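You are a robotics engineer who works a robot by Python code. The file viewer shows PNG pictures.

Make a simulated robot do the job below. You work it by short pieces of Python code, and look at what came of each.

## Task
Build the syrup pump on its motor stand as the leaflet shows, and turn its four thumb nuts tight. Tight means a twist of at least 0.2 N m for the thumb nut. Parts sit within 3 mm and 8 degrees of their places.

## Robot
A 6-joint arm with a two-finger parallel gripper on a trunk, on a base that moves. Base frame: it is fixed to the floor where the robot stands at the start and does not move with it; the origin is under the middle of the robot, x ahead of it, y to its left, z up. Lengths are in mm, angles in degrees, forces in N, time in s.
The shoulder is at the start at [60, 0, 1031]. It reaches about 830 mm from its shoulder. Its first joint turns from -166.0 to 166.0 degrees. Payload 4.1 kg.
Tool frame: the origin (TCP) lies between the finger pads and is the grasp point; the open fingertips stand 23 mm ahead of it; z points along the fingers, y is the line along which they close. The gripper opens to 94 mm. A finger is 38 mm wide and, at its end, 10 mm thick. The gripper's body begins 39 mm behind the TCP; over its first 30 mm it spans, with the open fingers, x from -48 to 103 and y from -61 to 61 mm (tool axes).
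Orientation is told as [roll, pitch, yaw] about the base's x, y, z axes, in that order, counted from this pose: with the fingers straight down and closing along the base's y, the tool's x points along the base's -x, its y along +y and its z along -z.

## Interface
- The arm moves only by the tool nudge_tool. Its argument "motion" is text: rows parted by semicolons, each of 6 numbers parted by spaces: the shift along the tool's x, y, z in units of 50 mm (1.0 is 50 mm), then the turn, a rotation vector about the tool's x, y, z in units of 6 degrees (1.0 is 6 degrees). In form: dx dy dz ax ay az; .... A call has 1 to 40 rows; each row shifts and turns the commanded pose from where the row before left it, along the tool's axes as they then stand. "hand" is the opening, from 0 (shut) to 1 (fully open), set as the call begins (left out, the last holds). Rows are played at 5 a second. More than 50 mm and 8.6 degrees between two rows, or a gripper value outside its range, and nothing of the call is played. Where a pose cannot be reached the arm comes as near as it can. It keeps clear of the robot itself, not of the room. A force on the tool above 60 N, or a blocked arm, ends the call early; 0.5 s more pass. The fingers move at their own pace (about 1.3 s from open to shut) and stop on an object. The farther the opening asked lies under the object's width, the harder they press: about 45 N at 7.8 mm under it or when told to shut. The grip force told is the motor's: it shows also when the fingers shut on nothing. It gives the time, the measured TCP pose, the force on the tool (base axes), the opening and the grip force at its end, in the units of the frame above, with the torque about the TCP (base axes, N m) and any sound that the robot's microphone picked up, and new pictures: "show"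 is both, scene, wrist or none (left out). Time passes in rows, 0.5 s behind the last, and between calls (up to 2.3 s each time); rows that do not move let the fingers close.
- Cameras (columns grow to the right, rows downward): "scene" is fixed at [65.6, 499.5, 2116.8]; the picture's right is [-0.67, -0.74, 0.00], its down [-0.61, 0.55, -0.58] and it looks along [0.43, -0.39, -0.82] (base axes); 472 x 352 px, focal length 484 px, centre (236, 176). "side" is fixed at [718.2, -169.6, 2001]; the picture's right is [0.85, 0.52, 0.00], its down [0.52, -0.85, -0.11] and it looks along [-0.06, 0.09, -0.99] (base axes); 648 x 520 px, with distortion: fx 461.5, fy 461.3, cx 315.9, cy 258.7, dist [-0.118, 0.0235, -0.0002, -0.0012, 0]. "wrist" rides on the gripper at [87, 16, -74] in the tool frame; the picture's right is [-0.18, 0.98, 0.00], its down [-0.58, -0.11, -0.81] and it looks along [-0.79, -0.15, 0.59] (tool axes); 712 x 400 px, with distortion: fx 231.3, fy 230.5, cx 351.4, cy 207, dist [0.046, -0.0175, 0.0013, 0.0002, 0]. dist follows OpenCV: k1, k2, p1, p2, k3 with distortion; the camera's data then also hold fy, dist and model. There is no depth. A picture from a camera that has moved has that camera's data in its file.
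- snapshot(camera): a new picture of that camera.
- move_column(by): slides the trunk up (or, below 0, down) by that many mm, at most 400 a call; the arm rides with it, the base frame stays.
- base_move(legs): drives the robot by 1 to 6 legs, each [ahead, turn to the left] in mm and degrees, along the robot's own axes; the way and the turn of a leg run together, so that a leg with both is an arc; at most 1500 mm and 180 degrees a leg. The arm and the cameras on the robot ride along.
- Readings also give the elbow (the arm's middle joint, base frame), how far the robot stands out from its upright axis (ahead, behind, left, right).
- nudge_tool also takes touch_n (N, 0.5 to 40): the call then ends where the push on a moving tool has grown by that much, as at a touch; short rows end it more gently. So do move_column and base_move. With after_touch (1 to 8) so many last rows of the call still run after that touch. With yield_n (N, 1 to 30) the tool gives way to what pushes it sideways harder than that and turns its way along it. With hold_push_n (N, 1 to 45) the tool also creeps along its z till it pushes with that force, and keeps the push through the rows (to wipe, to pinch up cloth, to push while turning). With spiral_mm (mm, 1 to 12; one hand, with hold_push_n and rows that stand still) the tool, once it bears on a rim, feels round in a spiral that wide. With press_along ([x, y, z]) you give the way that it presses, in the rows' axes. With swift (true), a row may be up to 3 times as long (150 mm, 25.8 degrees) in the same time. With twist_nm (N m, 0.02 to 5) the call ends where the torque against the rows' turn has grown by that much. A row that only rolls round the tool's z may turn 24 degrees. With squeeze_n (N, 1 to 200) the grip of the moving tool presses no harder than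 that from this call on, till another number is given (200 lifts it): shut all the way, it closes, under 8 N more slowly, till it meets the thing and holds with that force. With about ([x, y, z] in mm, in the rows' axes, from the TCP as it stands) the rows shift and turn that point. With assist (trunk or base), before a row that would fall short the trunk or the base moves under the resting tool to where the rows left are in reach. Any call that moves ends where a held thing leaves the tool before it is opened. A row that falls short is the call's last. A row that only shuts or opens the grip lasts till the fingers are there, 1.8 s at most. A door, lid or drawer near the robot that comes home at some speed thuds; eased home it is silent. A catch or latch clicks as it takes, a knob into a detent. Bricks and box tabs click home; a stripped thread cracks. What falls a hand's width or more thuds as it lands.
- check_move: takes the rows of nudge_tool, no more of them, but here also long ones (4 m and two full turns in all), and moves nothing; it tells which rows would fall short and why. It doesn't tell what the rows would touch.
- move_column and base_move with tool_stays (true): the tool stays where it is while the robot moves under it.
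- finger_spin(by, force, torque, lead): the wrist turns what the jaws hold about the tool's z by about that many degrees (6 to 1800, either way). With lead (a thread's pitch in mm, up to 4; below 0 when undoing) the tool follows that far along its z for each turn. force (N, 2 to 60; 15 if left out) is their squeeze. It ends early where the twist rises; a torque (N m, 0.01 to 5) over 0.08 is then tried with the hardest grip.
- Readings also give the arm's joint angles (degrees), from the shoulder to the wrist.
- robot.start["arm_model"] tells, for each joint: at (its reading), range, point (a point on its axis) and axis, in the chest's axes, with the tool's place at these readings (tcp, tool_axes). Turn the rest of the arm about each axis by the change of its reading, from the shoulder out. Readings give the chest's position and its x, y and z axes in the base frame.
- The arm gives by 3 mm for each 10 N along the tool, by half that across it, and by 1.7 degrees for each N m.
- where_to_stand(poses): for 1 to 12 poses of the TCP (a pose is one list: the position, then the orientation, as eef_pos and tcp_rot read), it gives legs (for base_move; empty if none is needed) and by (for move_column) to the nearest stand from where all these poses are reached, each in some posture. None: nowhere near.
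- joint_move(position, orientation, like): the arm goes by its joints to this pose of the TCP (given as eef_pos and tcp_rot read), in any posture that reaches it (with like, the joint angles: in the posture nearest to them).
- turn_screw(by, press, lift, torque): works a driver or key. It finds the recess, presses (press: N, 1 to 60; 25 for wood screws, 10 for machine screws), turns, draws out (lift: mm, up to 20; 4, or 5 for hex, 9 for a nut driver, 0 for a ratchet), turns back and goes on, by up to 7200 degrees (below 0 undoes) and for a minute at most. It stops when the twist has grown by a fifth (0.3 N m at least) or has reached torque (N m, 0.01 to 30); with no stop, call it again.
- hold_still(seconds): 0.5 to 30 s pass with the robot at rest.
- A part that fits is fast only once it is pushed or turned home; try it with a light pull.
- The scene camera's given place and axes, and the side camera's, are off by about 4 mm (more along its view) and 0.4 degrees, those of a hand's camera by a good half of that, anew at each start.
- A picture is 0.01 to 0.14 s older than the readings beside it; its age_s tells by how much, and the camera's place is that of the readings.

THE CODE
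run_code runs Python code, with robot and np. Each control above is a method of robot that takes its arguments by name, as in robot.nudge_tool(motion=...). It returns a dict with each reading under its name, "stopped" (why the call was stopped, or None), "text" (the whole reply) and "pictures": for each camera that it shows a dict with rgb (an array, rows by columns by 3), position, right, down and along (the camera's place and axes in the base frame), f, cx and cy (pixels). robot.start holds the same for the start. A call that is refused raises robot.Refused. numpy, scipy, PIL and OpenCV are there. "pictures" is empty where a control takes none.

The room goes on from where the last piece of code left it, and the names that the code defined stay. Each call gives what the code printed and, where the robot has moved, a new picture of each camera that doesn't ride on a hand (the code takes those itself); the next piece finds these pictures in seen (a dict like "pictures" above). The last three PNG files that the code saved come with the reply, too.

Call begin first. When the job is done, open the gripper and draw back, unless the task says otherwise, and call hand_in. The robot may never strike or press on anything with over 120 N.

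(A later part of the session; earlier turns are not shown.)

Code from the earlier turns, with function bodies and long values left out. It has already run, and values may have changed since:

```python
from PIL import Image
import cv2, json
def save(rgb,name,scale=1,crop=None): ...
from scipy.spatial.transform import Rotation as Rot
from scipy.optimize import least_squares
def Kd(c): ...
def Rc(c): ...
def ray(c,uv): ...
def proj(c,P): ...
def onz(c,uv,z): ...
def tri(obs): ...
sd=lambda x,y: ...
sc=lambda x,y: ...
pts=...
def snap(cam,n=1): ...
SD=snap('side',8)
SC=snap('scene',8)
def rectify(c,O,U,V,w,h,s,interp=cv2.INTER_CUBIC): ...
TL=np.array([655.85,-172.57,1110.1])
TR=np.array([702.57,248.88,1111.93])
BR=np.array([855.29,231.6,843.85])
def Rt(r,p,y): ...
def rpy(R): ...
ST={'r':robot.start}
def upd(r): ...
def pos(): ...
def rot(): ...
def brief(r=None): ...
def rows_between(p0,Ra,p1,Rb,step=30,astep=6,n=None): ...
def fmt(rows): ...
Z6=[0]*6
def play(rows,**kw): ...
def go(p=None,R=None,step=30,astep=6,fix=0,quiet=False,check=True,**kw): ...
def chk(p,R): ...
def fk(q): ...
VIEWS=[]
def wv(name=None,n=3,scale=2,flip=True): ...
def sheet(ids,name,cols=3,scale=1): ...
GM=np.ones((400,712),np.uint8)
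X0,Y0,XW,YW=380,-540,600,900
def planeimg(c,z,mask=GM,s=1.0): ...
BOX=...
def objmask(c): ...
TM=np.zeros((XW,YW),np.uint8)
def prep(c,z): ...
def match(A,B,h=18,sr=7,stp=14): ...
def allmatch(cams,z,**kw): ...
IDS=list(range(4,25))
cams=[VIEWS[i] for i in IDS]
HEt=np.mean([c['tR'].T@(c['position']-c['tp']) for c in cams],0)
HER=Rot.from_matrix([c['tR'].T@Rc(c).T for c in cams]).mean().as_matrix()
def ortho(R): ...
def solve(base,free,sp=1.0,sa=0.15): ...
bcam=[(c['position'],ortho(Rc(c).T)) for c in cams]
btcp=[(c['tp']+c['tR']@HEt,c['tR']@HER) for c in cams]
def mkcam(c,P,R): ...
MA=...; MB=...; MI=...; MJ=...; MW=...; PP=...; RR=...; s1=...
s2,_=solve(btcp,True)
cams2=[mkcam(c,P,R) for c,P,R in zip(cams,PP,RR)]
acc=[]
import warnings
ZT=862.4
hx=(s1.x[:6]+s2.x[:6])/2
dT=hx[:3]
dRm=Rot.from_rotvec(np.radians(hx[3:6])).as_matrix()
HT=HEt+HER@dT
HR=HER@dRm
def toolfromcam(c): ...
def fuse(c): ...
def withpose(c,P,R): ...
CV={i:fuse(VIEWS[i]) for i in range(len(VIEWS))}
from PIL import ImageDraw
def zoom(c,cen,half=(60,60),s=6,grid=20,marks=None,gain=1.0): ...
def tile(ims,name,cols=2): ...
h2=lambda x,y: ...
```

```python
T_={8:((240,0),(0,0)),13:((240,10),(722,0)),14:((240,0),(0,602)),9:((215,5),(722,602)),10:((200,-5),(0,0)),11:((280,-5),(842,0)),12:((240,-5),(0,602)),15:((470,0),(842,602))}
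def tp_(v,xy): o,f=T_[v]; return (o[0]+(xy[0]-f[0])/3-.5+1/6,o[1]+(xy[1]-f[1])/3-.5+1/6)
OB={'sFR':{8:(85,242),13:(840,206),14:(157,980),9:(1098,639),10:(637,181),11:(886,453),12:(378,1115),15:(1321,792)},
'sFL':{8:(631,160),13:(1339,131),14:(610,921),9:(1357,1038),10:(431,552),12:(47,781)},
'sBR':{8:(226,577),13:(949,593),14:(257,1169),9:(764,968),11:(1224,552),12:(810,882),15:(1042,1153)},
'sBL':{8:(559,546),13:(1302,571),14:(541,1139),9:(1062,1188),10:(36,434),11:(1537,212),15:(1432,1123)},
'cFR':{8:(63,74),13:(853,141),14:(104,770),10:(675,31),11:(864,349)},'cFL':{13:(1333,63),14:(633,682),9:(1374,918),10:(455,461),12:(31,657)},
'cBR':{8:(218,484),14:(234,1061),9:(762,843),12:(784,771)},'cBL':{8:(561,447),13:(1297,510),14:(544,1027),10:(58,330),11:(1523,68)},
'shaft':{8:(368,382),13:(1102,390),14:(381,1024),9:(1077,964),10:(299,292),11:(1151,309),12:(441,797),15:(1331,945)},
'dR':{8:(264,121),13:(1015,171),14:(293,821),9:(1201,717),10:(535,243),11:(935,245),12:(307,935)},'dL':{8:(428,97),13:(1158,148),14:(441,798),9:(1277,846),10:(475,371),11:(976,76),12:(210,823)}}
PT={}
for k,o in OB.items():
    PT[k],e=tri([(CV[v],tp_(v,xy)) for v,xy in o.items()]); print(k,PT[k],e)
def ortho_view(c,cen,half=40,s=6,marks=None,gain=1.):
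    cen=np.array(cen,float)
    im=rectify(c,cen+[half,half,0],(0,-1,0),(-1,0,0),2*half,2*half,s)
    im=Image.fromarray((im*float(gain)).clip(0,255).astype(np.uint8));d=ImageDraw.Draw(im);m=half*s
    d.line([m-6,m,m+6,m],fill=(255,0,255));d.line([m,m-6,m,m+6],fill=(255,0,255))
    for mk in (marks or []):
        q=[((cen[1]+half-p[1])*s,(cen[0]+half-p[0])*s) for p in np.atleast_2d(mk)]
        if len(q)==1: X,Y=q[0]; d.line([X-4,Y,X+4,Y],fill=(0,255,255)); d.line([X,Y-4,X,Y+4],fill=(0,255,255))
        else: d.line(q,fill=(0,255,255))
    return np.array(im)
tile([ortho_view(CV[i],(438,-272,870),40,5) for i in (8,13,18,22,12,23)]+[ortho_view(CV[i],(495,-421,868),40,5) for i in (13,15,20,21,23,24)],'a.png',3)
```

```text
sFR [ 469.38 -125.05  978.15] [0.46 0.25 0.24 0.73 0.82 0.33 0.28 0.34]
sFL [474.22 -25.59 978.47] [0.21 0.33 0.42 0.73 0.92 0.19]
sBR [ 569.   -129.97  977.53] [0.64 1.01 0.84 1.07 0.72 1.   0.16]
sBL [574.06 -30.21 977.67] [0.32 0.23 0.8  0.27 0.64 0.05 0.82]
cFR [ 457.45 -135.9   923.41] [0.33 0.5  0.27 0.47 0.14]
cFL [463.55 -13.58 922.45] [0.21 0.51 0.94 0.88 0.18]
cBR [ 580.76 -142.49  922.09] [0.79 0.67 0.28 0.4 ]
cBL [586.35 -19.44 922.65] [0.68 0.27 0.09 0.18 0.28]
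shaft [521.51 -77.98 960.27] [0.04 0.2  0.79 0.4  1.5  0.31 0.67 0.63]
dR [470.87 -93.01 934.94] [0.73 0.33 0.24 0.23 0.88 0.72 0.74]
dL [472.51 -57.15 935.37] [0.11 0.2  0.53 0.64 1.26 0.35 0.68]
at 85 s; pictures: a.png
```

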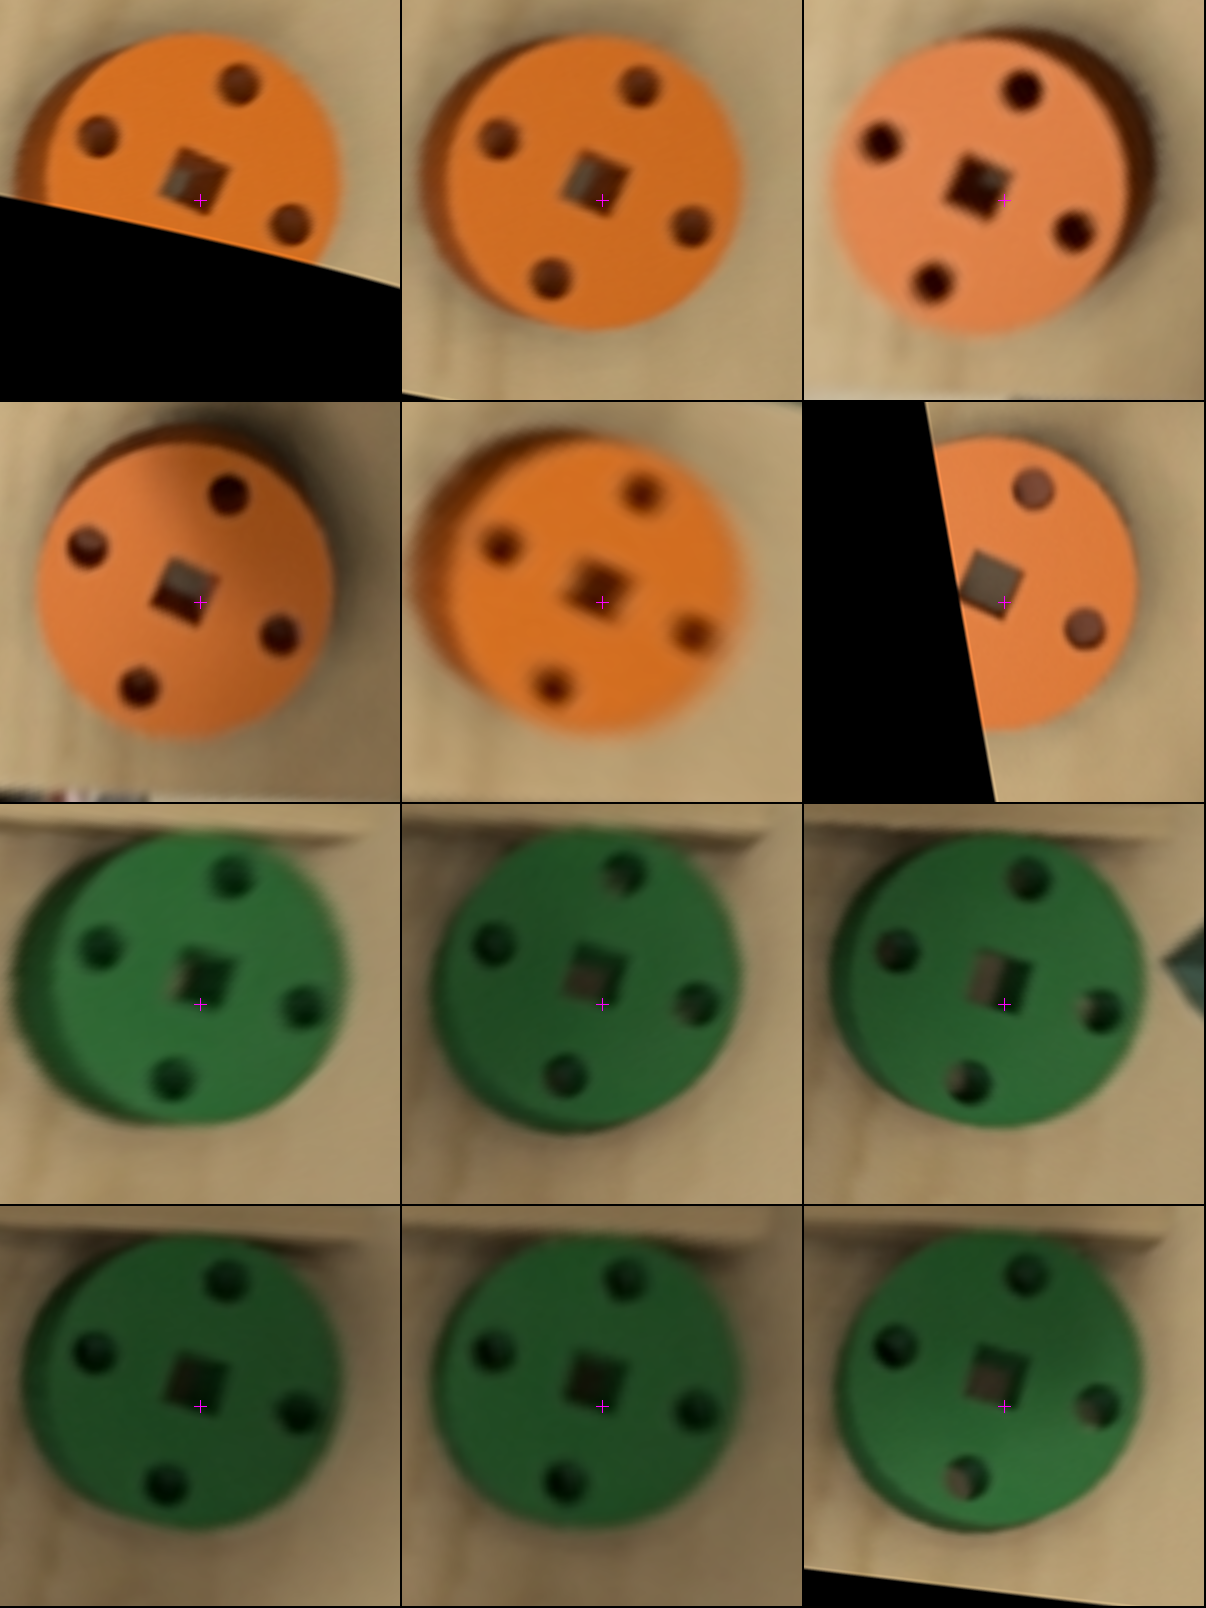

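```python
def refit(c,Ps,uvs):
    P0=np.array(c['position']);Rb=ortho(Rc(c).T)
    mk=lambda x:mkcam(c,P0+Rb@x[:3],Rb@Rot.from_rotvec(np.radians(x[3:])).as_matrix())
    s=least_squares(lambda x:np.r_[(proj(mk(x),Ps)-np.array(uvs)).ravel()/0.4,x[:3]/[4,4,12],x[3:]/0.4],np.zeros(6)); print(s.x,s.fun[:-6]*.4); return mk(s.x)
mz=lambda a,b,z:(X0+b/1.6,Y0+a/1.6,z)
TRw=(713.3,253.3,1120.7)
Ps=[PT['cFL'],PT['cBR'],PT['cBL'],(441,-269.5,871),(499.5,-420,868.5),TRw]+[mz(a,b,ZT) for a,b in((1121,204),(209,67),(543,494),(1351,803))]
uv=[sd(527,477),sd(571,764),sd(690,594),sd(281,826),sd(231,1084),sd(1154,188)]+[proj(SD,mz(a,b,840)) for a,b in((1123,205),(196,63),(535,497),(1356,815))]
SD2=refit(SD,np.array(Ps),uv)
Ps=[PT['sFR'],PT['sFL'],PT['sBR'],PT['sBL'],PT['cFR'],PT['cBL'],(441,-269.5,871),(499.5,-420,868.5),TRw]+[mz(a,b,ZT) for a,b in((1121,204),(209,67),(543,494),(1351,803))]
uv=[sc(949,576),sc(842,656),sc(852,485),sc(746,559),sc(963,619),sc(722,603),sc(1090,566),sc(1157,415),sc(277,555),sc(607,860),sc(1225,485),sc(798,425),sc(136,636)]
SC2=refit(SC,np.array(Ps),uv)
for k,(a,b) in pts.items():
    PT[k],e=tri([(SD2,sd(*a)),(SC2,sc(*b))]); print(k,PT[k],e)
print('table corners',onz(SD2,sd(768,16),ZT-3),onz(SD2,sd(1498,494),ZT-3), 'wall', onz(SD2,(472,176),0),onz(SD2,(570,20),0))
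print('wood block left',tri([(SD2,sd(1022,182)),(SC2,sc(315,880))]))
```

```text
[14.18 12.68 -5.81  0.86 -0.73  0.13] [-2.04  0.67 -0.26 -0.59 -0.78 -0.75 -0.    0.31 -0.02  0.21  2.59  1.42 -0.36  0.3   0.97 -0.24  0.39 -0.39 -0.63 -0.95]
[-4.65 -8.51 -8.45  0.04 -0.08 -0.05] [ 0.17 -0.01  0.57 -0.37  0.31  0.13  0.55  0.05  0.01 -0.26  0.31 -1.36 -0.18 -0.01 -0.31  0.47 -2.31 -0.36  0.75  0.44 -0.85  0.47  0.13  0.71  0.96  0.11]
nutA [434.95 124.18 875.79] [0.55 0.55]
spacer [453.85  61.88 873.94] [0.22 0.22]
orange [ 440.55 -269.04  871.87] [0.35 0.35]
green [ 499.41 -419.4   871.49] [0.67 0.67]
nutB [ 517.84 -314.71  874.73] [0.46 0.46]
knob [ 644.08 -270.76  892.16] [0. 0.]
w1 [885.92 253.27 870.5 ] [1.82 1.82]
n1 [891.07 195.83 872.45] [1.78 1.78]
w2 [900.05 114.1  872.37] [1.57 1.57]
n2 [921.01  52.3  872.53] [1.96 1.96]
w3 [919.64 -42.74 872.85] [1.96 1.96]
w4 [ 863.49 -182.04  874.34] [1.15 1.15]
leafTL [ 660.13 -169.73 1124.13] [2.34 2.34]
leafTR [ 707.01  250.37 1123.33] [0.06 0.06]
leafBR [854.76 233.42 860.93] [0.58 0.58]
leafbase [663.42 256.52 860.01] [0.71 0.71]
leafbase2 [ 616.25 -162.33  861.15] [0.03 0.03]
tblc [422.19 341.96 869.38] [1.81 1.81]
tblc2 [968.01 310.3  852.38] [2.19 2.19]
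tblc3 [ 918.39 -509.36  860.62] [1.06 1.06]
h1 [ 743.   -222.25  901.37] [0.45 0.45]
h2 [ 732.85 -321.96  901.57] [0.62 0.62]
h3 [ 842.4  -232.63  900.67] [0.83 0.83]
h4 [ 831.75 -331.93  905.54] [0.3 0.3]
pin1 [562.64 212.34 888.13] [0.12 0.12]
pin4 [555.8   61.08 887.78] [0.18 0.18]
shaft [525.53 -79.95 954.3 ] [0.3 0.3]
yel [ 707.63 -423.64  896.62] [0.89 0.89]
table corners [418.41 351.59 859.4 ] [991.55 316.71 859.4 ] wall [995.25 717.42   0.  ] [1048.9  1716.69   -0.  ]
wood block left (array([624.71, 325.24, 885.22]), array([0.12, 0.12]))
at 85 s; pictures: none, as the robot has not moved
```

```python
go([400,-250,1200],Rt(0,0,0),quiet=True)
brief(upd(robot.move_column(by=125)))
print(chk([600,-150,1560],Rt(0,-90,0)))
go([420,-150,1400],Rt(0,-45,0),quiet=True)
go([640,-150,1560],Rt(0,-89,0))
print(ST['r']['joint angles'])
def toolview(c,plane,s=4,depth=0):
    p=pos();R=rot()
    U=R[:,2];V=R[:,1] if plane=='yz' else R[:,0]; N=R[:,0] if plane=='yz' else R[:,1]
    im=Image.fromarray(rectify(c,p-260*U-130*V+depth*N,U,V,300,260,s));d=ImageDraw.Draw(im)
    for a in range(-260,40,20): d.line([(a+260)*s,0,(a+260)*s,260*s],fill=(255,0,0) if a==0 else (120,160,255)); d.text(((a+260)*s+2,2),str(a),fill=(255,0,0))
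    for a in range(-120,130,20): d.line([0,(a+130)*s,300*s,(a+130)*s],fill=(255,0,0) if a==0 else (120,160,255)); d.text((2,(a+130)*s),str(a),fill=(255,0,0))
    return np.array(im)
def side():
    c=snap('side',3); return dict(SD2,rgb=c['rgb'])
def scene():
    c=snap('scene',3); return dict(SC2,rgb=c['rgb'])
save(toolview(side(),'yz'),'a.png')
Rg=rot()
go(None,Rg@Rot.from_euler('z',90,degrees=True).as_matrix())
save(toolview(side(),'xz'),'b.png')
```

```text
t 88.9 pos [397.5, -251.6, 1321.4] rot [0.2, 0.0, -0.1] F [-0.2, -0.6, 1.1] M [0.01, 0.0, 0.01] w 94.1 g 0.1 | stop: None []
every row is in reach
t 93.4 pos [637.8, -149.2, 1561.4] rot [-10.1, -88.5, 10.1] F [-1.2, 0.8, 0.1] M [-0.01, 0.02, 0.01] w 94.1 g 0.1 | stop: None ["joints allow a turn about the tool's z of: [220.0, -120.0]"]
[20.4, 13.9, 0.0, 62.4, 54.6, 25.1, -52.6]
t 96.8 pos [640.2, -149.2, 1558.8] rot [88.8, -0.2, -90.1] F [0.1, 0.6, -0.4] M [0.0, 0.01, -0.01] w 94.1 g 0.1 | stop: None ["joints allow a turn about the tool's z of: [130.0, -210.0]"]
at 97 s; pictures: scene, side, a.png, b.png
```

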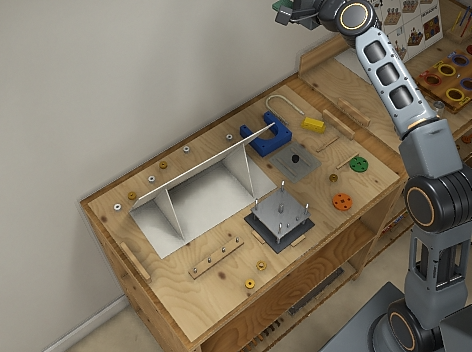

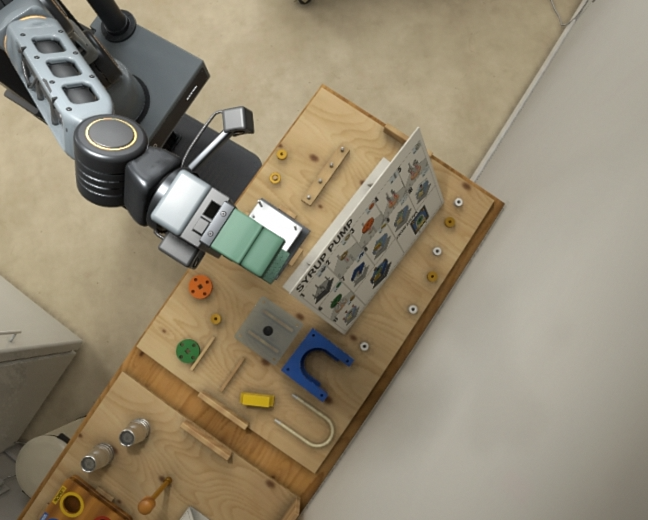

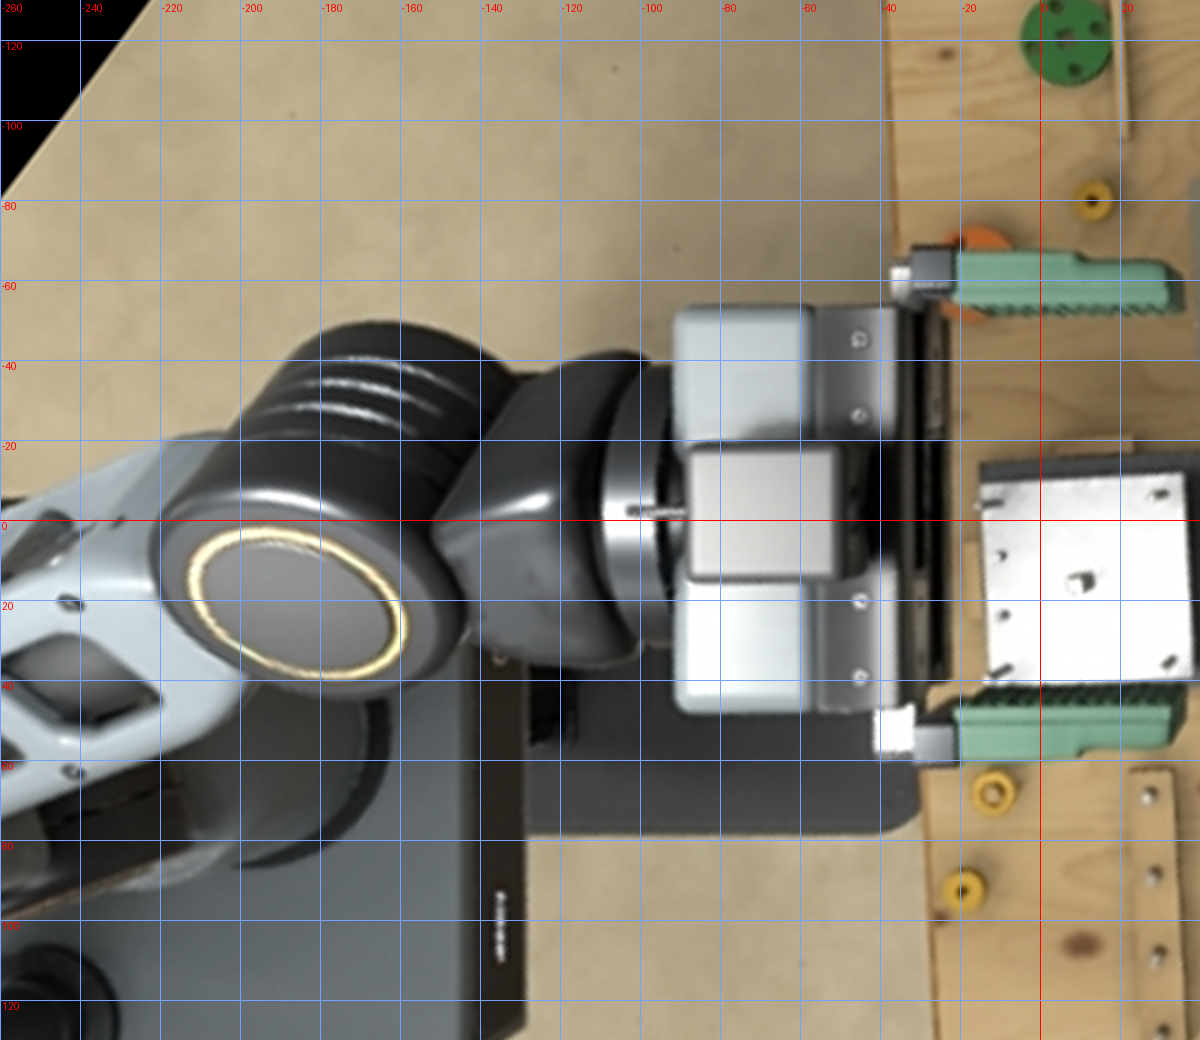

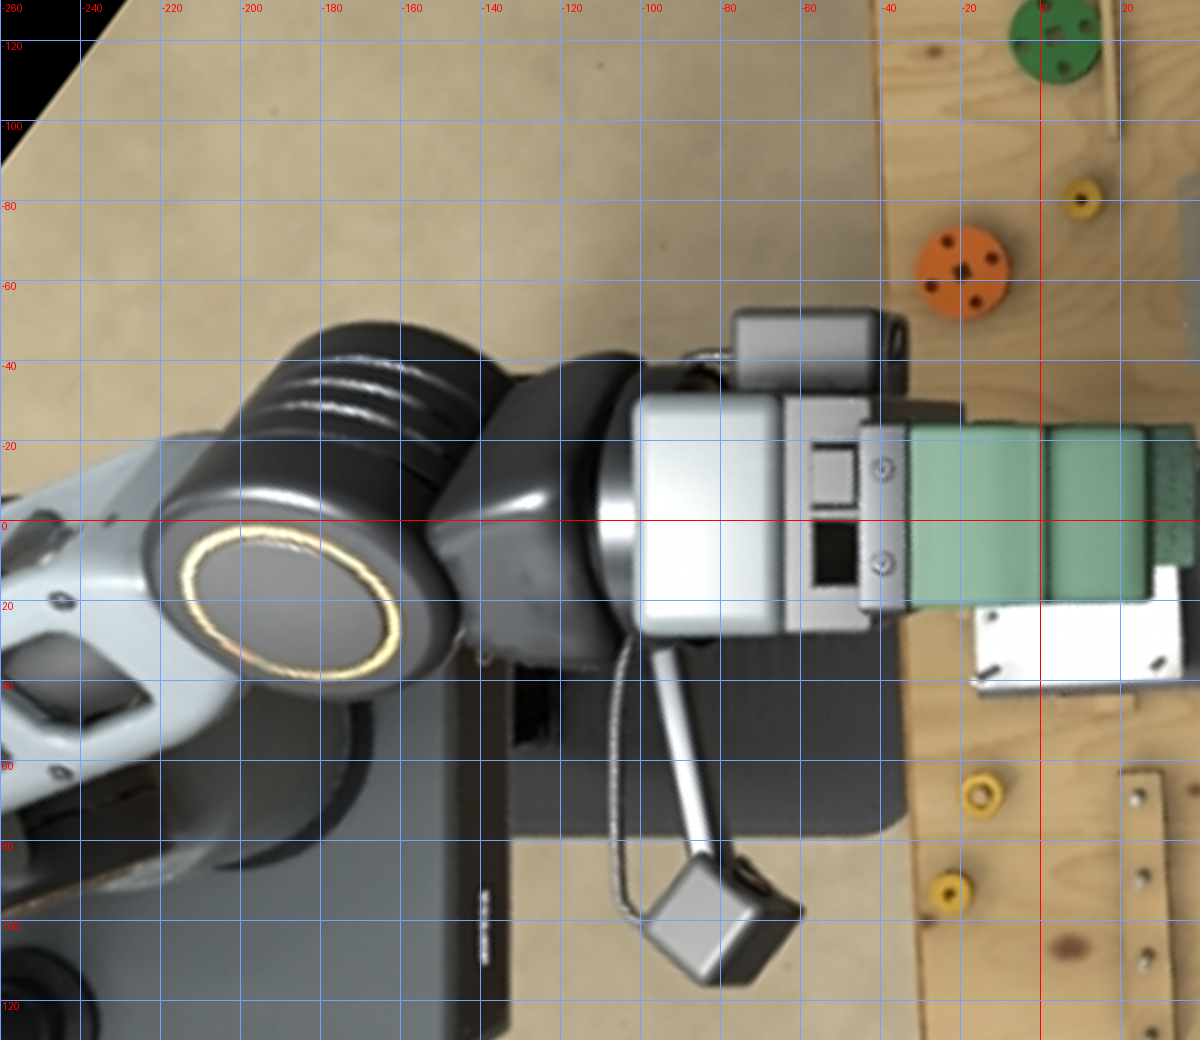

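```python
go(None,Rg,quiet=True); go([420,-100,1400],Rt(0,-45,0),quiet=True); go([260,0,1300],Rt(0,0,0),quiet=True)
print(chk([170,0,1280],Rt(0,0,180-1)))
go([200,0,1300],Rt(0,0,0)); print(ST['r']['text'])
Ps=[PT['cFL'],PT['cBR'],PT['cBL'],(441,-269.5,871),(499.5,-420,868.5)]+[mz(a,b,ZT) for a,b in((1121,204),(209,67),(543,494),(1351,803))]
uv=[sd(527,477),sd(571,764),sd(690,594),sd(281,826),sd(231,1084)]+[proj(SD,mz(a,b,840)) for a,b in((1123,205),(196,63),(535,497),(1356,815))]
SD2=refit(SD,np.array(Ps),uv)
Ps=[PT['sFR'],PT['sFL'],PT['sBR'],PT['sBL'],PT['cFR'],PT['cBL'],(441,-269.5,871),(499.5,-420,868.5)]+[mz(a,b,ZT) for a,b in((1121,204),(209,67),(543,494),(1351,803))]
uv=[sc(949,576),sc(842,656),sc(852,485),sc(746,559),sc(963,619),sc(722,603),sc(1090,566),sc(1157,415),sc(607,860),sc(1225,485),sc(798,425),sc(136,636)]
SC2=refit(SC,np.array(Ps),uv)
for k,(a,b) in pts.items():
    if k=='shaft': continue
    PT[k],e=tri([(SD2,sd(*a)),(SC2,sc(*b))]); print(k,PT[k],e)
print('table corners',onz(SD2,sd(768,16),ZT-3),onz(SD2,sd(1498,494),ZT-3),onz(SD2,sd(775,1598),ZT-3), 'wall', onz(SD2,(472,176),0),onz(SD2,(570,20),0))
print('TR',tri([(SD2,sd(1154,188)),(CV[0],h2(135,432)),(CV[2],h2(181,496))]),'TL',tri([(SD2,sd(640,853)),(CV[3],h2(44,495))]))
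```

```text
would fall short: row 9, 10, 11, 12, 13, 14, 15 (row 9: the arm would meet the robot's body; short by 5.0 mm and 10.0 degrees; no clear posture reaches the last pose from here; it does with the tool turned by [-22.0, -21.0, 0.0] degrees about the base axes; with assist the robot looks for a place from which the rows are in reach)
t 106.1 pos [211.8, -0.5, 1300.9] rot [0.1, -0.1, 0.1] F [-0.3, 0.2, 0.8] M [-0.01, 0.01, 0.0] w 94.1 g 0.1 | stop: None ["out of reach, approached as far as the arm can: row 3 (row 3: the arm would meet the robot's body; short by 10.0 mm and 0.0 degrees)", "joints allow a turn about the tool's z of: [170.0, -170.0]"]
time: 106.1
eef_pos: [211.8, -0.5, 1300.9]
tcp_rot: [0.1, -0.1, 0.1]
wrist_force: [-0.3, 0.2, 0.8]
moment: [-0.01, 0.01, 0.0]
gripper_width: 94.1
grasp_force: 0.1
joint angles: [0.3, -41.8, 0.0, 126.7, 0.1, 95.0, -0.4]
elbow: [-124.4, 2.0, 1413.5]
out of reach, approached as far as the arm can: row 3 (row 3: the arm would meet the robot's body; short by 10.0 mm and 0.0 degrees)
joints allow a turn about the tool's z of: [170.0, -170.0]
trunk travel left (down, up): [-586.0, 4.0]
robot x, y, heading: [-3.5, -0.1, 0.2]
stands out: [260.0, 255.0, 272.0, 268.0]
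chest position: [-0.1, 0.5, 1156.1]
chest axes: [[1.0, 0.0, -0.0003], [0.0, 1.0, -0.0001], [0.0003, 0.0001, 1.0]]
[-1.58 -1.05 -3.95  0.22  0.   -0.21] [-1.31  0.56  0.33 -0.2   0.07 -0.37 -0.17  0.12 -0.38  0.19  0.47  0.    0.42 -0.44  0.55 -0.06  0.01  0.18]
[ 1.57 -5.6  -0.61  0.13 -0.28 -0.04] [ 0.02 -0.09  0.19 -0.35  0.06 -0.06  0.08 -0.05 -0.05 -0.24 -0.12 -1.37  0.06 -0.03  0.11  0.28  0.07  0.8  -0.33  0.36  0.01  0.55 -0.09  0.16]
nutA [434.45 122.11 876.19] [0.18 0.18]
spacer [453.39  60.29 874.38] [0.08 0.08]
orange [ 441.13 -269.12  871.07] [0.14 0.14]
green [ 500.1  -419.03  870.18] [0.39 0.39]
nutB [ 518.05 -314.43  874.09] [0.69 0.69]
knob [ 643.31 -270.16  892.31] [0.15 0.15]
w1 [881.76 252.57 875.22] [0.84 0.84]
n1 [887.18 195.54 876.77] [0.79 0.79]
w2 [896.64 114.32 876.05] [0.56 0.56]
n2 [917.97  52.88 875.67] [0.88 0.88]
w3 [917.3  -41.89 874.99] [0.96 0.96]
w4 [ 862.13 -181.22  874.99] [0.54 0.54]
leafTL [ 655.65 -168.05 1126.77] [1.38 1.38]
leafTR [ 700.32  248.89 1128.17] [0.59 0.59]
leafBR [851.02 232.7  865.28] [0.27 0.27]
leafbase [660.87 254.69 863.05] [0.81 0.81]
leafbase2 [ 615.58 -162.21  861.62] [0.02 0.02]
tblc [421.27 338.36 869.83] [1.22 1.22]
tblc2 [963.38 309.58 857.89] [0.75 0.75]
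tblc3 [ 920.11 -510.36  856.74] [1.35 1.35]
h1 [ 741.56 -221.48  902.02] [0.38 0.38]
h2 [ 731.97 -321.21  901.34] [0.69 0.69]
h3 [ 840.96 -231.73  901.08] [0.45 0.45]
h4 [ 830.9  -331.2   904.96] [0.12 0.12]
pin1 [560.69 210.33 890.24] [0.39 0.39]
pin4 [554.39  60.03 889.3 ] [0.39 0.39]
yel [ 707.38 -423.06  895.53] [0.65 0.65]
table corners [417.15 347.64 859.4 ] [989.19 319.74 859.4 ] [ 947.81 -509.88  859.4 ] wall [1005.59  717.9     0.  ] [1054.6  1716.79    0.  ]
TR (array([ 700.28,  250.36, 1126.41]), array([0.36, 0.9 , 0.57])) TL (array([ 656.96, -166.49, 1124.94]), array([0.74, 0.74]))
at 106 s; pictures: scene, side
```

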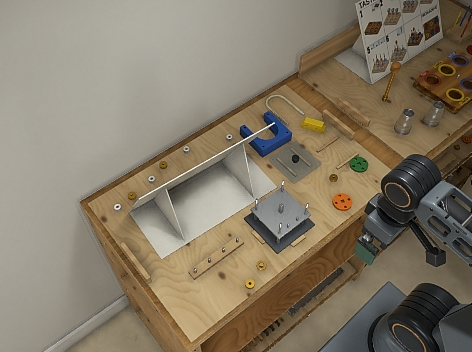

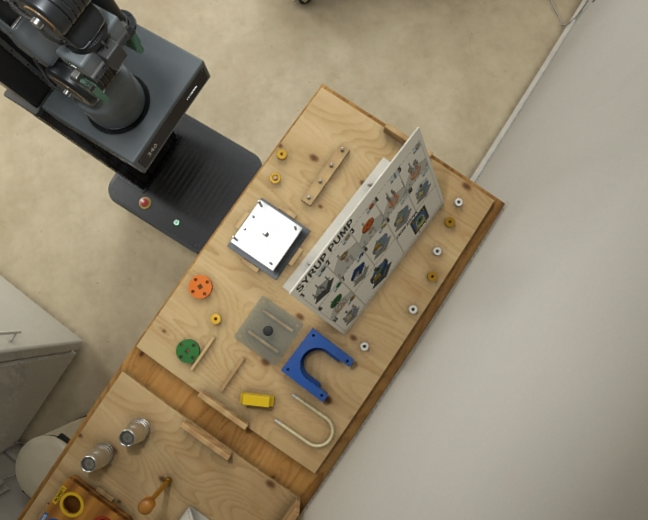

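```python
go([230,-100,1330],Rt(0,0,-30),quiet=True); go([100,-230,1330],Rt(0,0,-80),quiet=True); print(ST['r']['stands out'],ST['r']['joint angles'])
go([230,-100,1330],Rt(0,0,-30),quiet=True); go([230,0,1330],Rt(0,0,0),quiet=True); print(ST['r']['stands out'])
TL=np.array([656.3,-167.3,1126.5]);TR=np.array([700.3,249.6,1127]);BR=np.array([851,232.7,863.5])
LU=(TR-TL);LW=np.linalg.norm(LU);LU/=LW;LV=BR-TR;LV-=LU*(LV@LU);LH=np.linalg.norm(LV);LV/=LH;LN=np.cross(LV,LU);print(LU,LV,LN,LW,LH)
TA=np.radians(-2.85);UU=np.array([np.cos(TA),np.sin(TA),0]);VV=np.array([-np.sin(TA),np.cos(TA),0])
UV=lambda p:(round(float(np.dot(p[:2],UU[:2])),1),round(float(np.dot(p[:2],VV[:2])),1))
XY=lambda u,v,z=0:u*UU+v*VV+np.array([0,0,z])
print(UV(np.array([417.15,347.6])),UV(np.array([989.2,319.7])),UV(np.array([947.8,-509.9])),UV(np.array([1005.6,718])),UV(np.array([1054.6,1717])),[ (k,UV(PT[k])) for k in ('w1','n1','w2','n2','w3','w4')])
WALL=972
def boxpts(x,y,z,n=4): 
    return np.array([(a,b,c) for a in np.linspace(*x,n) for b in np.linspace(*y,n) for c in np.linspace(*z,n)])
BODY=np.vstack([boxpts((-28,28),(-48,48),(-100,-39),5),boxpts((-49,-28),(-22,22),(-80,-39),3),boxpts((82,108),(-2,34),(-98,-62),3),boxpts((28,90),(0,20),(-105,-85),3)])
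def fing(w): return np.vstack([boxpts((-19,19),(w/2,w/2+12),(-39,23),4),boxpts((-19,19),(-w/2-12,-w/2),(-39,23),4)])
def dleaf(P):
    q=P-TL;a=q@LU;b=q@LV;n=q@LN
    d=np.sqrt(np.maximum(np.maximum(-a,a-LW),0)**2+np.maximum(np.maximum(-b,b-LH),0)**2+n**2)-3
    inside=(a>0)&(a<LW)&(n<0)&(b>0)&(P@UU>640)&(b>60)
    return np.where(inside,-d,d)
def dbox(P,c,yaw,half):
    q=(P-c)@Rot.from_euler('z',yaw,degrees=True).as_matrix();e=np.abs(q)-half
    return np.linalg.norm(np.maximum(e,0),axis=1)+np.minimum(e.max(1),0)
OBST={'housing':((787,-276.4,882),-5.8,(62,62,21)),'block':((690,322,880),-2.85,(75,10,22)),'stand':((521.6,-77.8,920),-2.85,(63,63,58))}
def armpts(sh,p,R):
    W=p-177*R[:,2];d=W-sh;L=np.linalg.norm(d);a,b=314.3,338.8
    if L>a+b: return None,None,L
    x=(a*a-b*b+L*L)/(2*L);h=np.sqrt(max(a*a-x*x,0));e=d/L;up=np.array([0,0,1.])-e*e[2];up/=np.linalg.norm(up)
    E=sh+x*e+h*up
    P=[sh+(E-sh)*t for t in np.linspace(0,1,7)]+[E+(W-E)*t for t in np.linspace(0.1,1,10)]+[W+R[:,2]*t for t in (30,60)]
    r=[55]*6+[66]+[55]*3+[42]*6+[54]+[44,42]
    return np.array(P),np.array(r),L
def clear(sh,p,R,w=45,skip=()):
    p=np.array(p,float);A,r,L=armpts(np.array(sh,float),p,R)
    B=p+BODY@R.T;F=p+fing(w)@R.T;G=np.vstack([B,F])
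    o={'L':L,'leafG':dleaf(G).min(),'wallG':WALL-(G@UU).max(),'tableB':B[:,2].min()-ZT}
    if A is not None: o.update(leafA=(dleaf(A)-r).min(),wallA=(WALL-A@UU-r).min())
    for k,(c,y,h) in OBST.items():
        if k not in skip: o[k]=min(dbox(G,np.array(c),y,np.array(h)).min(),(dbox(A,np.array(c),y,np.array(h))-r).min() if A is not None else 99)
    return o
def Rtilt(yaw,tilt): return Rt(0,0,yaw)@Rot.from_euler('y',tilt,degrees=True).as_matrix()
def tcp_for(part,R,gap=2.5):
    # part centre (xy), lowest finger corner 'gap' over the table, part on the tool axis shifted to the low corner
    cs=np.array([(x,0,23) for x in (-19,19)])@R.T; s=np.hypot(*R[:2,2])
    low=cs[cs[:,2].argmin()]; tip=23*R[:,2]
    ref=(tip+(low-tip)*min(1,s/0.5)*0.55)
    z=ZT+gap-low[2]
    ref=ref-R[:,2]*((ZT+7)-(z+ref[2]))/-R[2,2]
    return np.array([part[0]-ref[0],part[1]-ref[1],z])
def best(sh,part,Lmax=640):
    out=[]
    for yaw in range(-180,180,10):
        for tilt in range(-45,46,5):
            R=Rtilt(yaw,tilt);p=tcp_for(part,R)
            if np.linalg.norm(p-177*R[:,2]-sh)>Lmax: continue
            o=clear(sh,p,R);m=min(v for k,v in o.items() if k!='L')
            out.append((min(m,28)-abs(tilt)*0.25,yaw,tilt,{k:int(v) for k,v in o.items()}))
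    out.sort(key=lambda t:-t[0]);return out[:2]
for u in (650,685):
    for k in ('w1','n1','w2','n2','w3','w4'):
        print(u,k,best(XY(u,585,1156),PT[k]))
for v in (-300,-380,-450):
  for z in (1050,1156):
    print('front',v,z,best(XY(180,v,z),PT['w4']))
```

```text
[276.0, 255.0, 272.0, 268.0] [32.6, -32.3, 0.0, 116.7, 0.0, 95.8, -0.7]
[277.0, 255.0, 272.0, 268.0]
[0.1  0.99 0.  ] [ 0.5  -0.05 -0.87] [ 0.86 -0.09  0.5 ] 419.2157678332245 304.01751625464624
(399.4, 367.9) (972.1, 368.5) (972.0, -462.1) (968.7, 767.1) (967.9, 1767.3) [('w1', (868.1, 296.1)), ('n1', (876.4, 239.4)), ('w2', (889.8, 158.8)), ('n2', (914.2, 98.5)), ('w3', (918.2, 3.8)), ('w4', (870.1, -138.1))]
650 w1 [(np.float64(11.569066239585936), -130, 0, {'L': 373, 'leafG': 13, 'wallG': 11, 'tableB': 64, 'leafA': 52, 'wallA': 49, 'housing': 421, 'block': 81, 'stand': 348}), (np.float64(10.500379054775435), -120, 0, {'L': 373, 'leafG': 10, 'wallG': 24, 'tableB': 64, 'leafA': 52, 'wallA': 49, 'housing': 420, 'block': 85, 'stand': 346})]
650 n1 [(np.float64(6.23751968160985), 150, 10, {'L': 397, 'leafG': 8, 'wallG': 9, 'tableB': 58, 'leafA': 44, 'wallA': 69, 'housing': 359, 'block': 110, 'stand': 306}), (np.float64(3.3573578656310588), -30, -20, {'L': 373, 'leafG': 8, 'wallG': 57, 'tableB': 51, 'leafA': 26, 'wallA': 90, 'housing': 370, 'block': 40, 'stand': 300})]
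650 w2 [(np.float64(19.132598172165252), 80, 0, {'L': 497, 'leafG': 19, 'wallG': 31, 'tableB': 64, 'leafA': 75, 'wallA': 28, 'housing': 234, 'block': 183, 'stand': 258}), (np.float64(19.132598172165125), -100, 0, {'L': 497, 'leafG': 19, 'wallG': 31, 'tableB': 64, 'leafA': 75, 'wallA': 28, 'housing': 289, 'block': 179, 'stand': 280})]
650 n2 [(np.float64(9.74303143053659), -40, -15, {'L': 520, 'leafG': 13, 'wallG': 15, 'tableB': 60, 'leafA': 77, 'wallA': 40, 'housing': 233, 'block': 173, 'stand': 267}), (np.float64(9.448647295952583), -50, -20, {'L': 503, 'leafG': 18, 'wallG': 14, 'tableB': 51, 'leafA': 73, 'wallA': 43, 'housing': 238, 'block': 165, 'stand': 268})]
650 w3 [(np.float64(8.207128135348512), -40, -20, {'L': 594, 'leafG': 14, 'wallG': 13, 'tableB': 51, 'leafA': 68, 'wallA': 44, 'housing': 145, 'block': 251, 'stand': 232}), (np.float64(7.453261332229658), -10, -10, {'L': 630, 'leafG': 12, 'wallG': 9, 'tableB': 61, 'leafA': 38, 'wallA': 30, 'housing': 140, 'block': 226, 'stand': 207})]
650 w4 [(np.float64(-5.554809381336142), 90, 45, {'L': 639, 'leafG': 16, 'wallG': 54, 'tableB': 25, 'leafA': 5, 'wallA': 54, 'housing': 17, 'block': 192, 'stand': 224}), (np.float64(-10.447511411726438), 100, 45, {'L': 635, 'leafG': 10, 'wallG': 59, 'tableB': 25, 'leafA': 0, 'wallA': 78, 'housing': 12, 'block': 202, 'stand': 201})]
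685 w1 [(np.float64(11.569066239585936), -130, 0, {'L': 353, 'leafG': 13, 'wallG': 11, 'tableB': 64, 'leafA': 52, 'wallA': 49, 'housing': 421, 'block': 81, 'stand': 348}), (np.float64(10.500379054775435), -120, 0, {'L': 353, 'leafG': 10, 'wallG': 24, 'tableB': 64, 'leafA': 52, 'wallA': 49, 'housing': 420, 'block': 85, 'stand': 346})]
685 n1 [(np.float64(6.23751968160985), 150, 10, {'L': 380, 'leafG': 8, 'wallG': 9, 'tableB': 58, 'leafA': 44, 'wallA': 69, 'housing': 359, 'block': 110, 'stand': 306}), (np.float64(3.3573578656310588), -30, -20, {'L': 358, 'leafG': 8, 'wallG': 57, 'tableB': 51, 'leafA': 26, 'wallA': 90, 'housing': 370, 'block': 40, 'stand': 300})]
685 w2 [(np.float64(19.132598172165252), 80, 0, {'L': 481, 'leafG': 19, 'wallG': 31, 'tableB': 64, 'leafA': 75, 'wallA': 28, 'housing': 234, 'block': 183, 'stand': 258}), (np.float64(19.132598172165125), -100, 0, {'L': 481, 'leafG': 19, 'wallG': 31, 'tableB': 64, 'leafA': 75, 'wallA': 28, 'housing': 289, 'block': 179, 'stand': 280})]
685 n2 [(np.float64(9.74303143053659), -40, -15, {'L': 505, 'leafG': 13, 'wallG': 15, 'tableB': 60, 'leafA': 77, 'wallA': 40, 'housing': 233, 'block': 173, 'stand': 267}), (np.float64(9.448647295952583), -50, -20, {'L': 489, 'leafG': 18, 'wallG': 14, 'tableB': 51, 'leafA': 73, 'wallA': 43, 'housing': 238, 'block': 165, 'stand': 268})]
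685 w3 [(np.float64(8.207128135348512), -40, -20, {'L': 582, 'leafG': 14, 'wallG': 13, 'tableB': 51, 'leafA': 77, 'wallA': 44, 'housing': 145, 'block': 251, 'stand': 232}), (np.float64(7.453261332229658), -10, -10, {'L': 618, 'leafG': 12, 'wallG': 9, 'tableB': 61, 'leafA': 65, 'wallA': 30, 'housing': 140, 'block': 238, 'stand': 207})]
685 w4 [(np.float64(6.457556700796488), 80, 45, {'L': 637, 'leafG': 17, 'wallG': 41, 'tableB': 25, 'leafA': 34, 'wallA': 31, 'housing': 22, 'block': 202, 'stand': 236}), (np.float64(5.248042927063285), 90, 45, {'L': 629, 'leafG': 16, 'wallG': 54, 'tableB': 25, 'leafA': 32, 'wallA': 54, 'housing': 17, 'block': 213, 'stand': 224})]
front -300 1050 [(np.float64(-6.2565674950835515), -150, 25, {'L': 637, 'leafG': 15, 'wallG': 24, 'tableB': 46, 'leafA': 18, 'wallA': 102, 'housing': 0, 'block': 453, 'stand': 110}), (np.float64(-6.2565674950835515), 30, -25, {'L': 637, 'leafG': 16, 'wallG': 61, 'tableB': 41, 'leafA': 18, 'wallA': 102, 'housing': 0, 'block': 453, 'stand': 110})]
front -300 1156 [(np.float64(-8.298069413984322), -150, 30, {'L': 633, 'leafG': 12, 'wallG': 32, 'tableB': 41, 'leafA': 24, 'wallA': 111, 'housing': 0, 'block': 454, 'stand': 134}), (np.float64(-8.334187233667677), -170, 30, {'L': 627, 'leafG': 5, 'wallG': 35, 'tableB': 41, 'leafA': 0, 'wallA': 119, 'housing': 0, 'block': 451, 'stand': 122})]
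front -380 1050 [(np.float64(-13.269866344613888), -160, 35, {'L': 625, 'leafG': 1, 'wallG': 44, 'tableB': 36, 'leafA': 8, 'wallA': 126, 'housing': -4, 'block': 454, 'stand': 117}), (np.float64(-13.269866344613888), -150, 35, {'L': 628, 'leafG': 8, 'wallG': 43, 'tableB': 36, 'leafA': 24, 'wallA': 120, 'housing': -4, 'block': 457, 'stand': 127})]
front -380 1156 [(np.float64(-13.269866344613888), -160, 35, {'L': 635, 'leafG': 1, 'wallG': 44, 'tableB': 36, 'leafA': 8, 'wallA': 126, 'housing': -4, 'block': 454, 'stand': 126}), (np.float64(-13.269866344613888), -150, 35, {'L': 638, 'leafG': 8, 'wallG': 43, 'tableB': 36, 'leafA': 24, 'wallA': 120, 'housing': -4, 'block': 457, 'stand': 136})]
front -450 1050 [(np.float64(-19.888872817219635), -160, 40, {'L': 636, 'leafG': -1, 'wallG': 56, 'tableB': 30, 'leafA': 1, 'wallA': 136, 'housing': -9, 'block': 455, 'stand': 116}), (np.float64(-19.888872817219635), -150, 40, {'L': 637, 'leafG': 1, 'wallG': 53, 'tableB': 30, 'leafA': 19, 'wallA': 129, 'housing': -9, 'block': 459, 'stand': 131})]
front -450 1156 [(np.float64(-21.61858198611175), 20, -45, {'L': 636, 'leafG': -5, 'wallG': 70, 'tableB': 0, 'leafA': -1, 'wallA': 145, 'housing': -10, 'block': 456, 'stand': 117}), (np.float64(-22.3906851561865), -160, 45, {'L': 636, 'leafG': -5, 'wallG': 68, 'tableB': 25, 'leafA': -1, 'wallA': 145, 'housing': -11, 'block': 456, 'stand': 117})]
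at 111 s; pictures: scene, side
```

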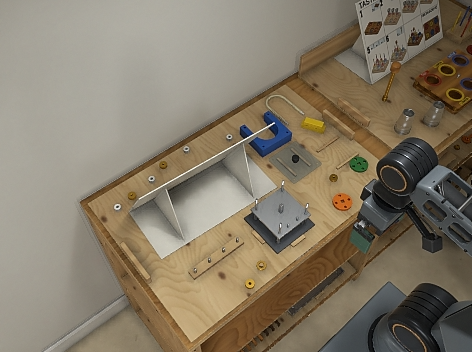

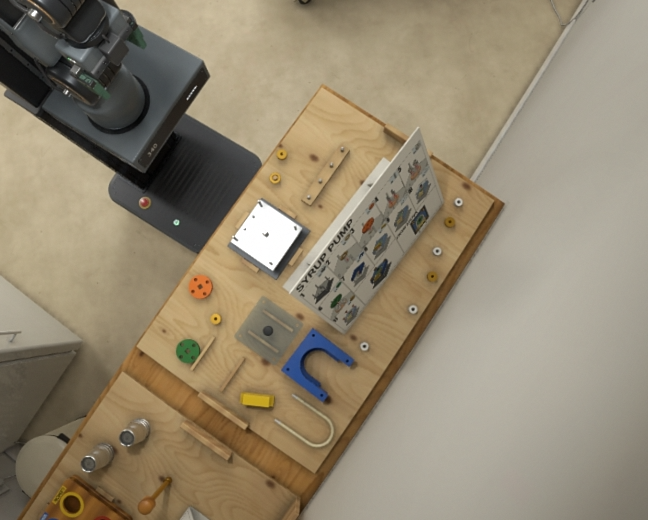

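```python
def short(r): return 'out of reach' in r['text']
def go(p=None,R=None,step=30,astep=6,quiet=False,**kw):
    p=pos() if p is None else np.array(p,float); R=rot() if R is None else R
    r=play(rows_between(pos(),rot(),p,R,step,astep)+[Z6],**kw)
    if not quiet or r['stopped'] or short(r): brief(r)
    return r
go([330,-120,1330],Rt(0,0,-25),quiet=True); go([250,-250,1330],Rt(0,0,-55),quiet=True); go([70,-300,1330],Rt(0,0,-88),quiet=True); print(ST['r']['stands out'],ST['r']['joint angles'])
go([70,-300,1330],Rt(0,25,-88),quiet=True); wv('a.png')
go([250,-250,1330],Rt(0,0,-55),quiet=True); go([330,-120,1330],Rt(0,0,-25),quiet=True); go([235,0,1330],Rt(0,0,0),quiet=True); print(ST['r']['stands out'])
```

```text
[255.0, 255.0, 272.0, 347.0] [88.0, -13.6, 0.0, 102.8, -0.1, 90.6, 0.2]
view 25
[284.0, 255.0, 272.0, 268.0]
at 123 s; pictures: scene, side, a.png
```

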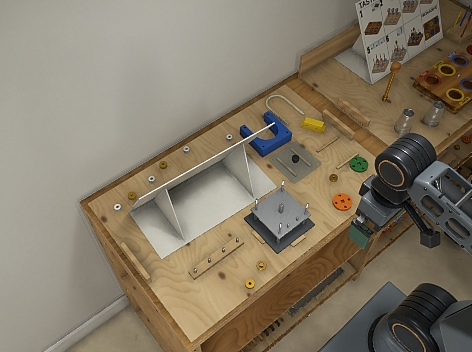

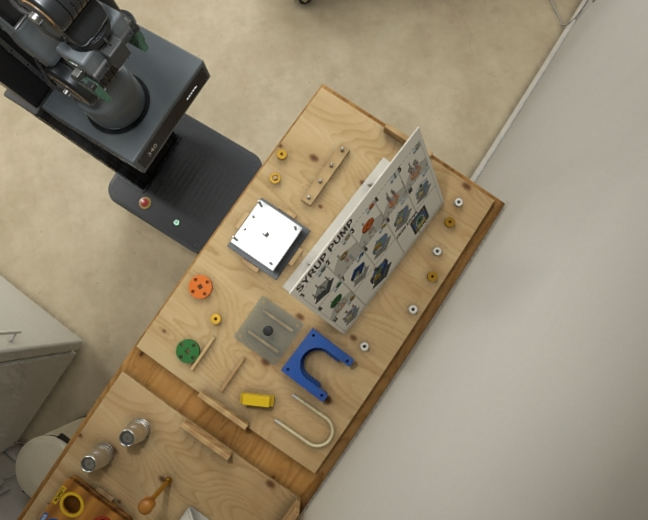

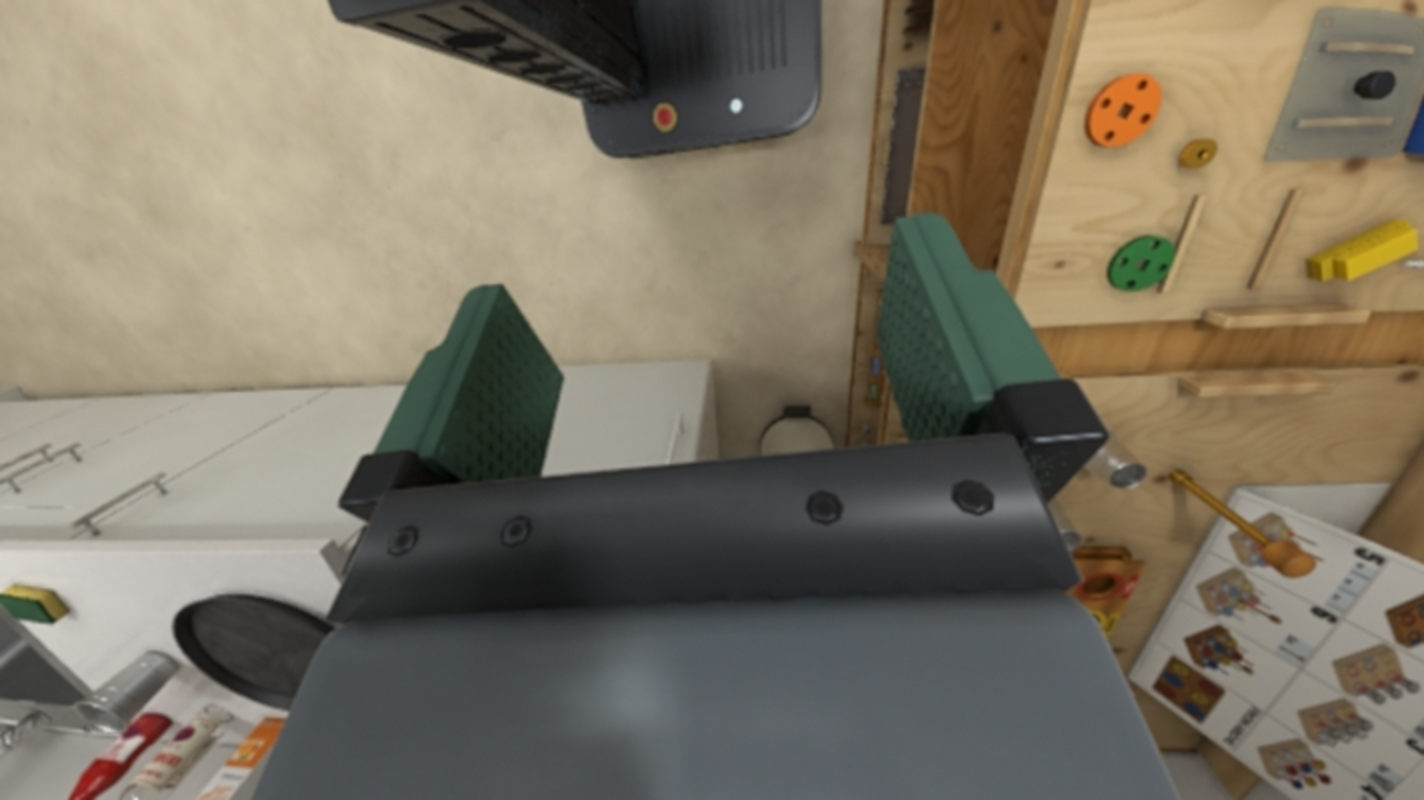

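```python
def bpose():
    x,y,h=ST['r']['robot x, y, heading']; u,v=UV(np.array([x,y])); return np.array([u,v,h-np.degrees(TA)])
FP=np.array([(x,y) for x in np.linspace(-255,255,21) for y in (-270,272)]+[(x,y) for y in np.linspace(-270,272,21) for x in (-255,255)])
CART=np.array([(-152,1044),(235,1835),(-90,2000),(-475,1222)],np.float32)
def bclear(b):
    a=np.radians(b[2]);P=FP@np.array([[np.cos(a),np.sin(a)],[-np.sin(a),np.cos(a)]])+b[:2]
    e=np.c_[399-P[:,0],P[:,1]-368];t=np.linalg.norm(np.maximum(e,0),axis=1)+np.minimum(e.max(1),0)
    return np.array([t.min(),968-P[:,0].max(),min(-cv2.pointPolygonTest(CART,(float(p[0]),float(p[1])),True) for p in P)-50])
def bsim(legs,b=None):
    b=bpose() if b is None else np.array(b,float)
    for d,t in legs:
        m=np.full(3,1e9)
        for i in range(40):
            b[2]+=t/80;b[:2]+=d/40*np.array([np.cos(np.radians(b[2])),np.sin(np.radians(b[2]))]);b[2]+=t/80;m=np.minimum(m,bclear(b))
        print((d,t),'->',b,'clear table/wall/cart',m)
    return b
def drive(legs,**kw):
    r=upd(robot.base_move(legs=[[float(a),float(b)] for a,b in legs],**kw)); brief(r); print('base uv',bpose(),r['robot x, y, heading']); return r
bsim([(0,85),(430,0),(300,-38),(700,0)])
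drive([(0,85),(430,0)])
```

```text
(0, 85) -> [-3.5  -0.3  88.05] clear table/wall/cart [ 31.18 600.18 632.01]
(430, 0) -> [ 11.13 429.45  88.05] clear table/wall/cart [119.73 678.35 303.71]
(300, -38) -> [116.44 704.52  50.05] clear table/wall/cart [120.56 480.83  62.72]
(700, 0) -> [ 565.93 1241.14   50.05] clear table/wall/cart [162.7   31.35 101.78]
t 129.5 pos [61.4, 666.0, 1331.7] rot [0.2, -0.2, 84.9] F [0.0, 0.1, -0.1] M [-0.06, -0.02, -0.01] w 94.1 g 0.1 | stop: None []
base uv [ 18.7  430.7   87.75] [40.1, 429.2, 84.9]
at 130 s; pictures: scene, side
```

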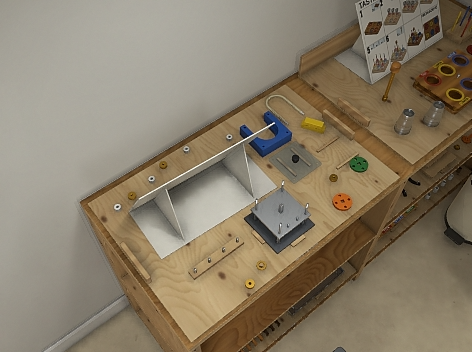

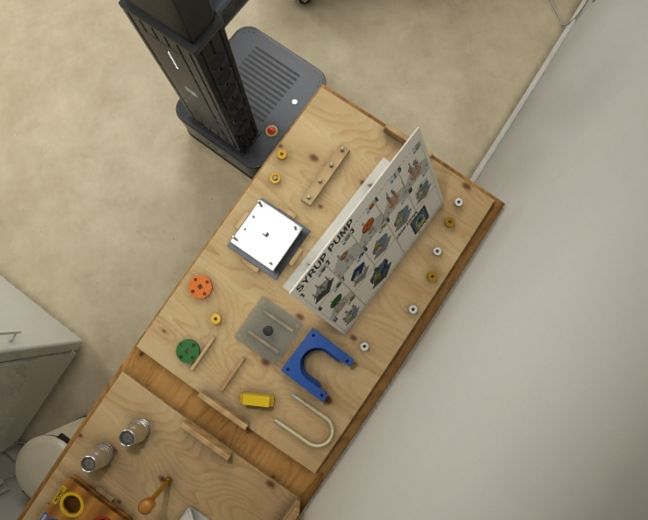

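```python
c=fuse(wv('a.png'))
im=rectify(c,XY(-500,2100,0),UU,-VV,1600,1700,0.7); 
im=Image.fromarray(im);d=ImageDraw.Draw(im);d.polygon([((u+500)*.7,(2100-v)*.7) for u,v in CART],outline=(255,0,0));d.line([(1468*.7,0),(1468*.7,1200)],fill=(255,0,0));im.save('b.png')
bsim([(280,-42),(300,0),(330,14)])
```

```text
view 26
(280, -42) -> [126.77 682.24  45.75] clear table/wall/cart [113.39 469.89  84.66]
(300, 0) -> [336.11 897.13  45.75] clear table/wall/cart [144.28 260.55 130.11]
(330, 14) -> [ 535.36 1159.16   59.75] clear table/wall/cart [168.77  70.94 131.93]
at 130 s; pictures: a.png, b.png
```

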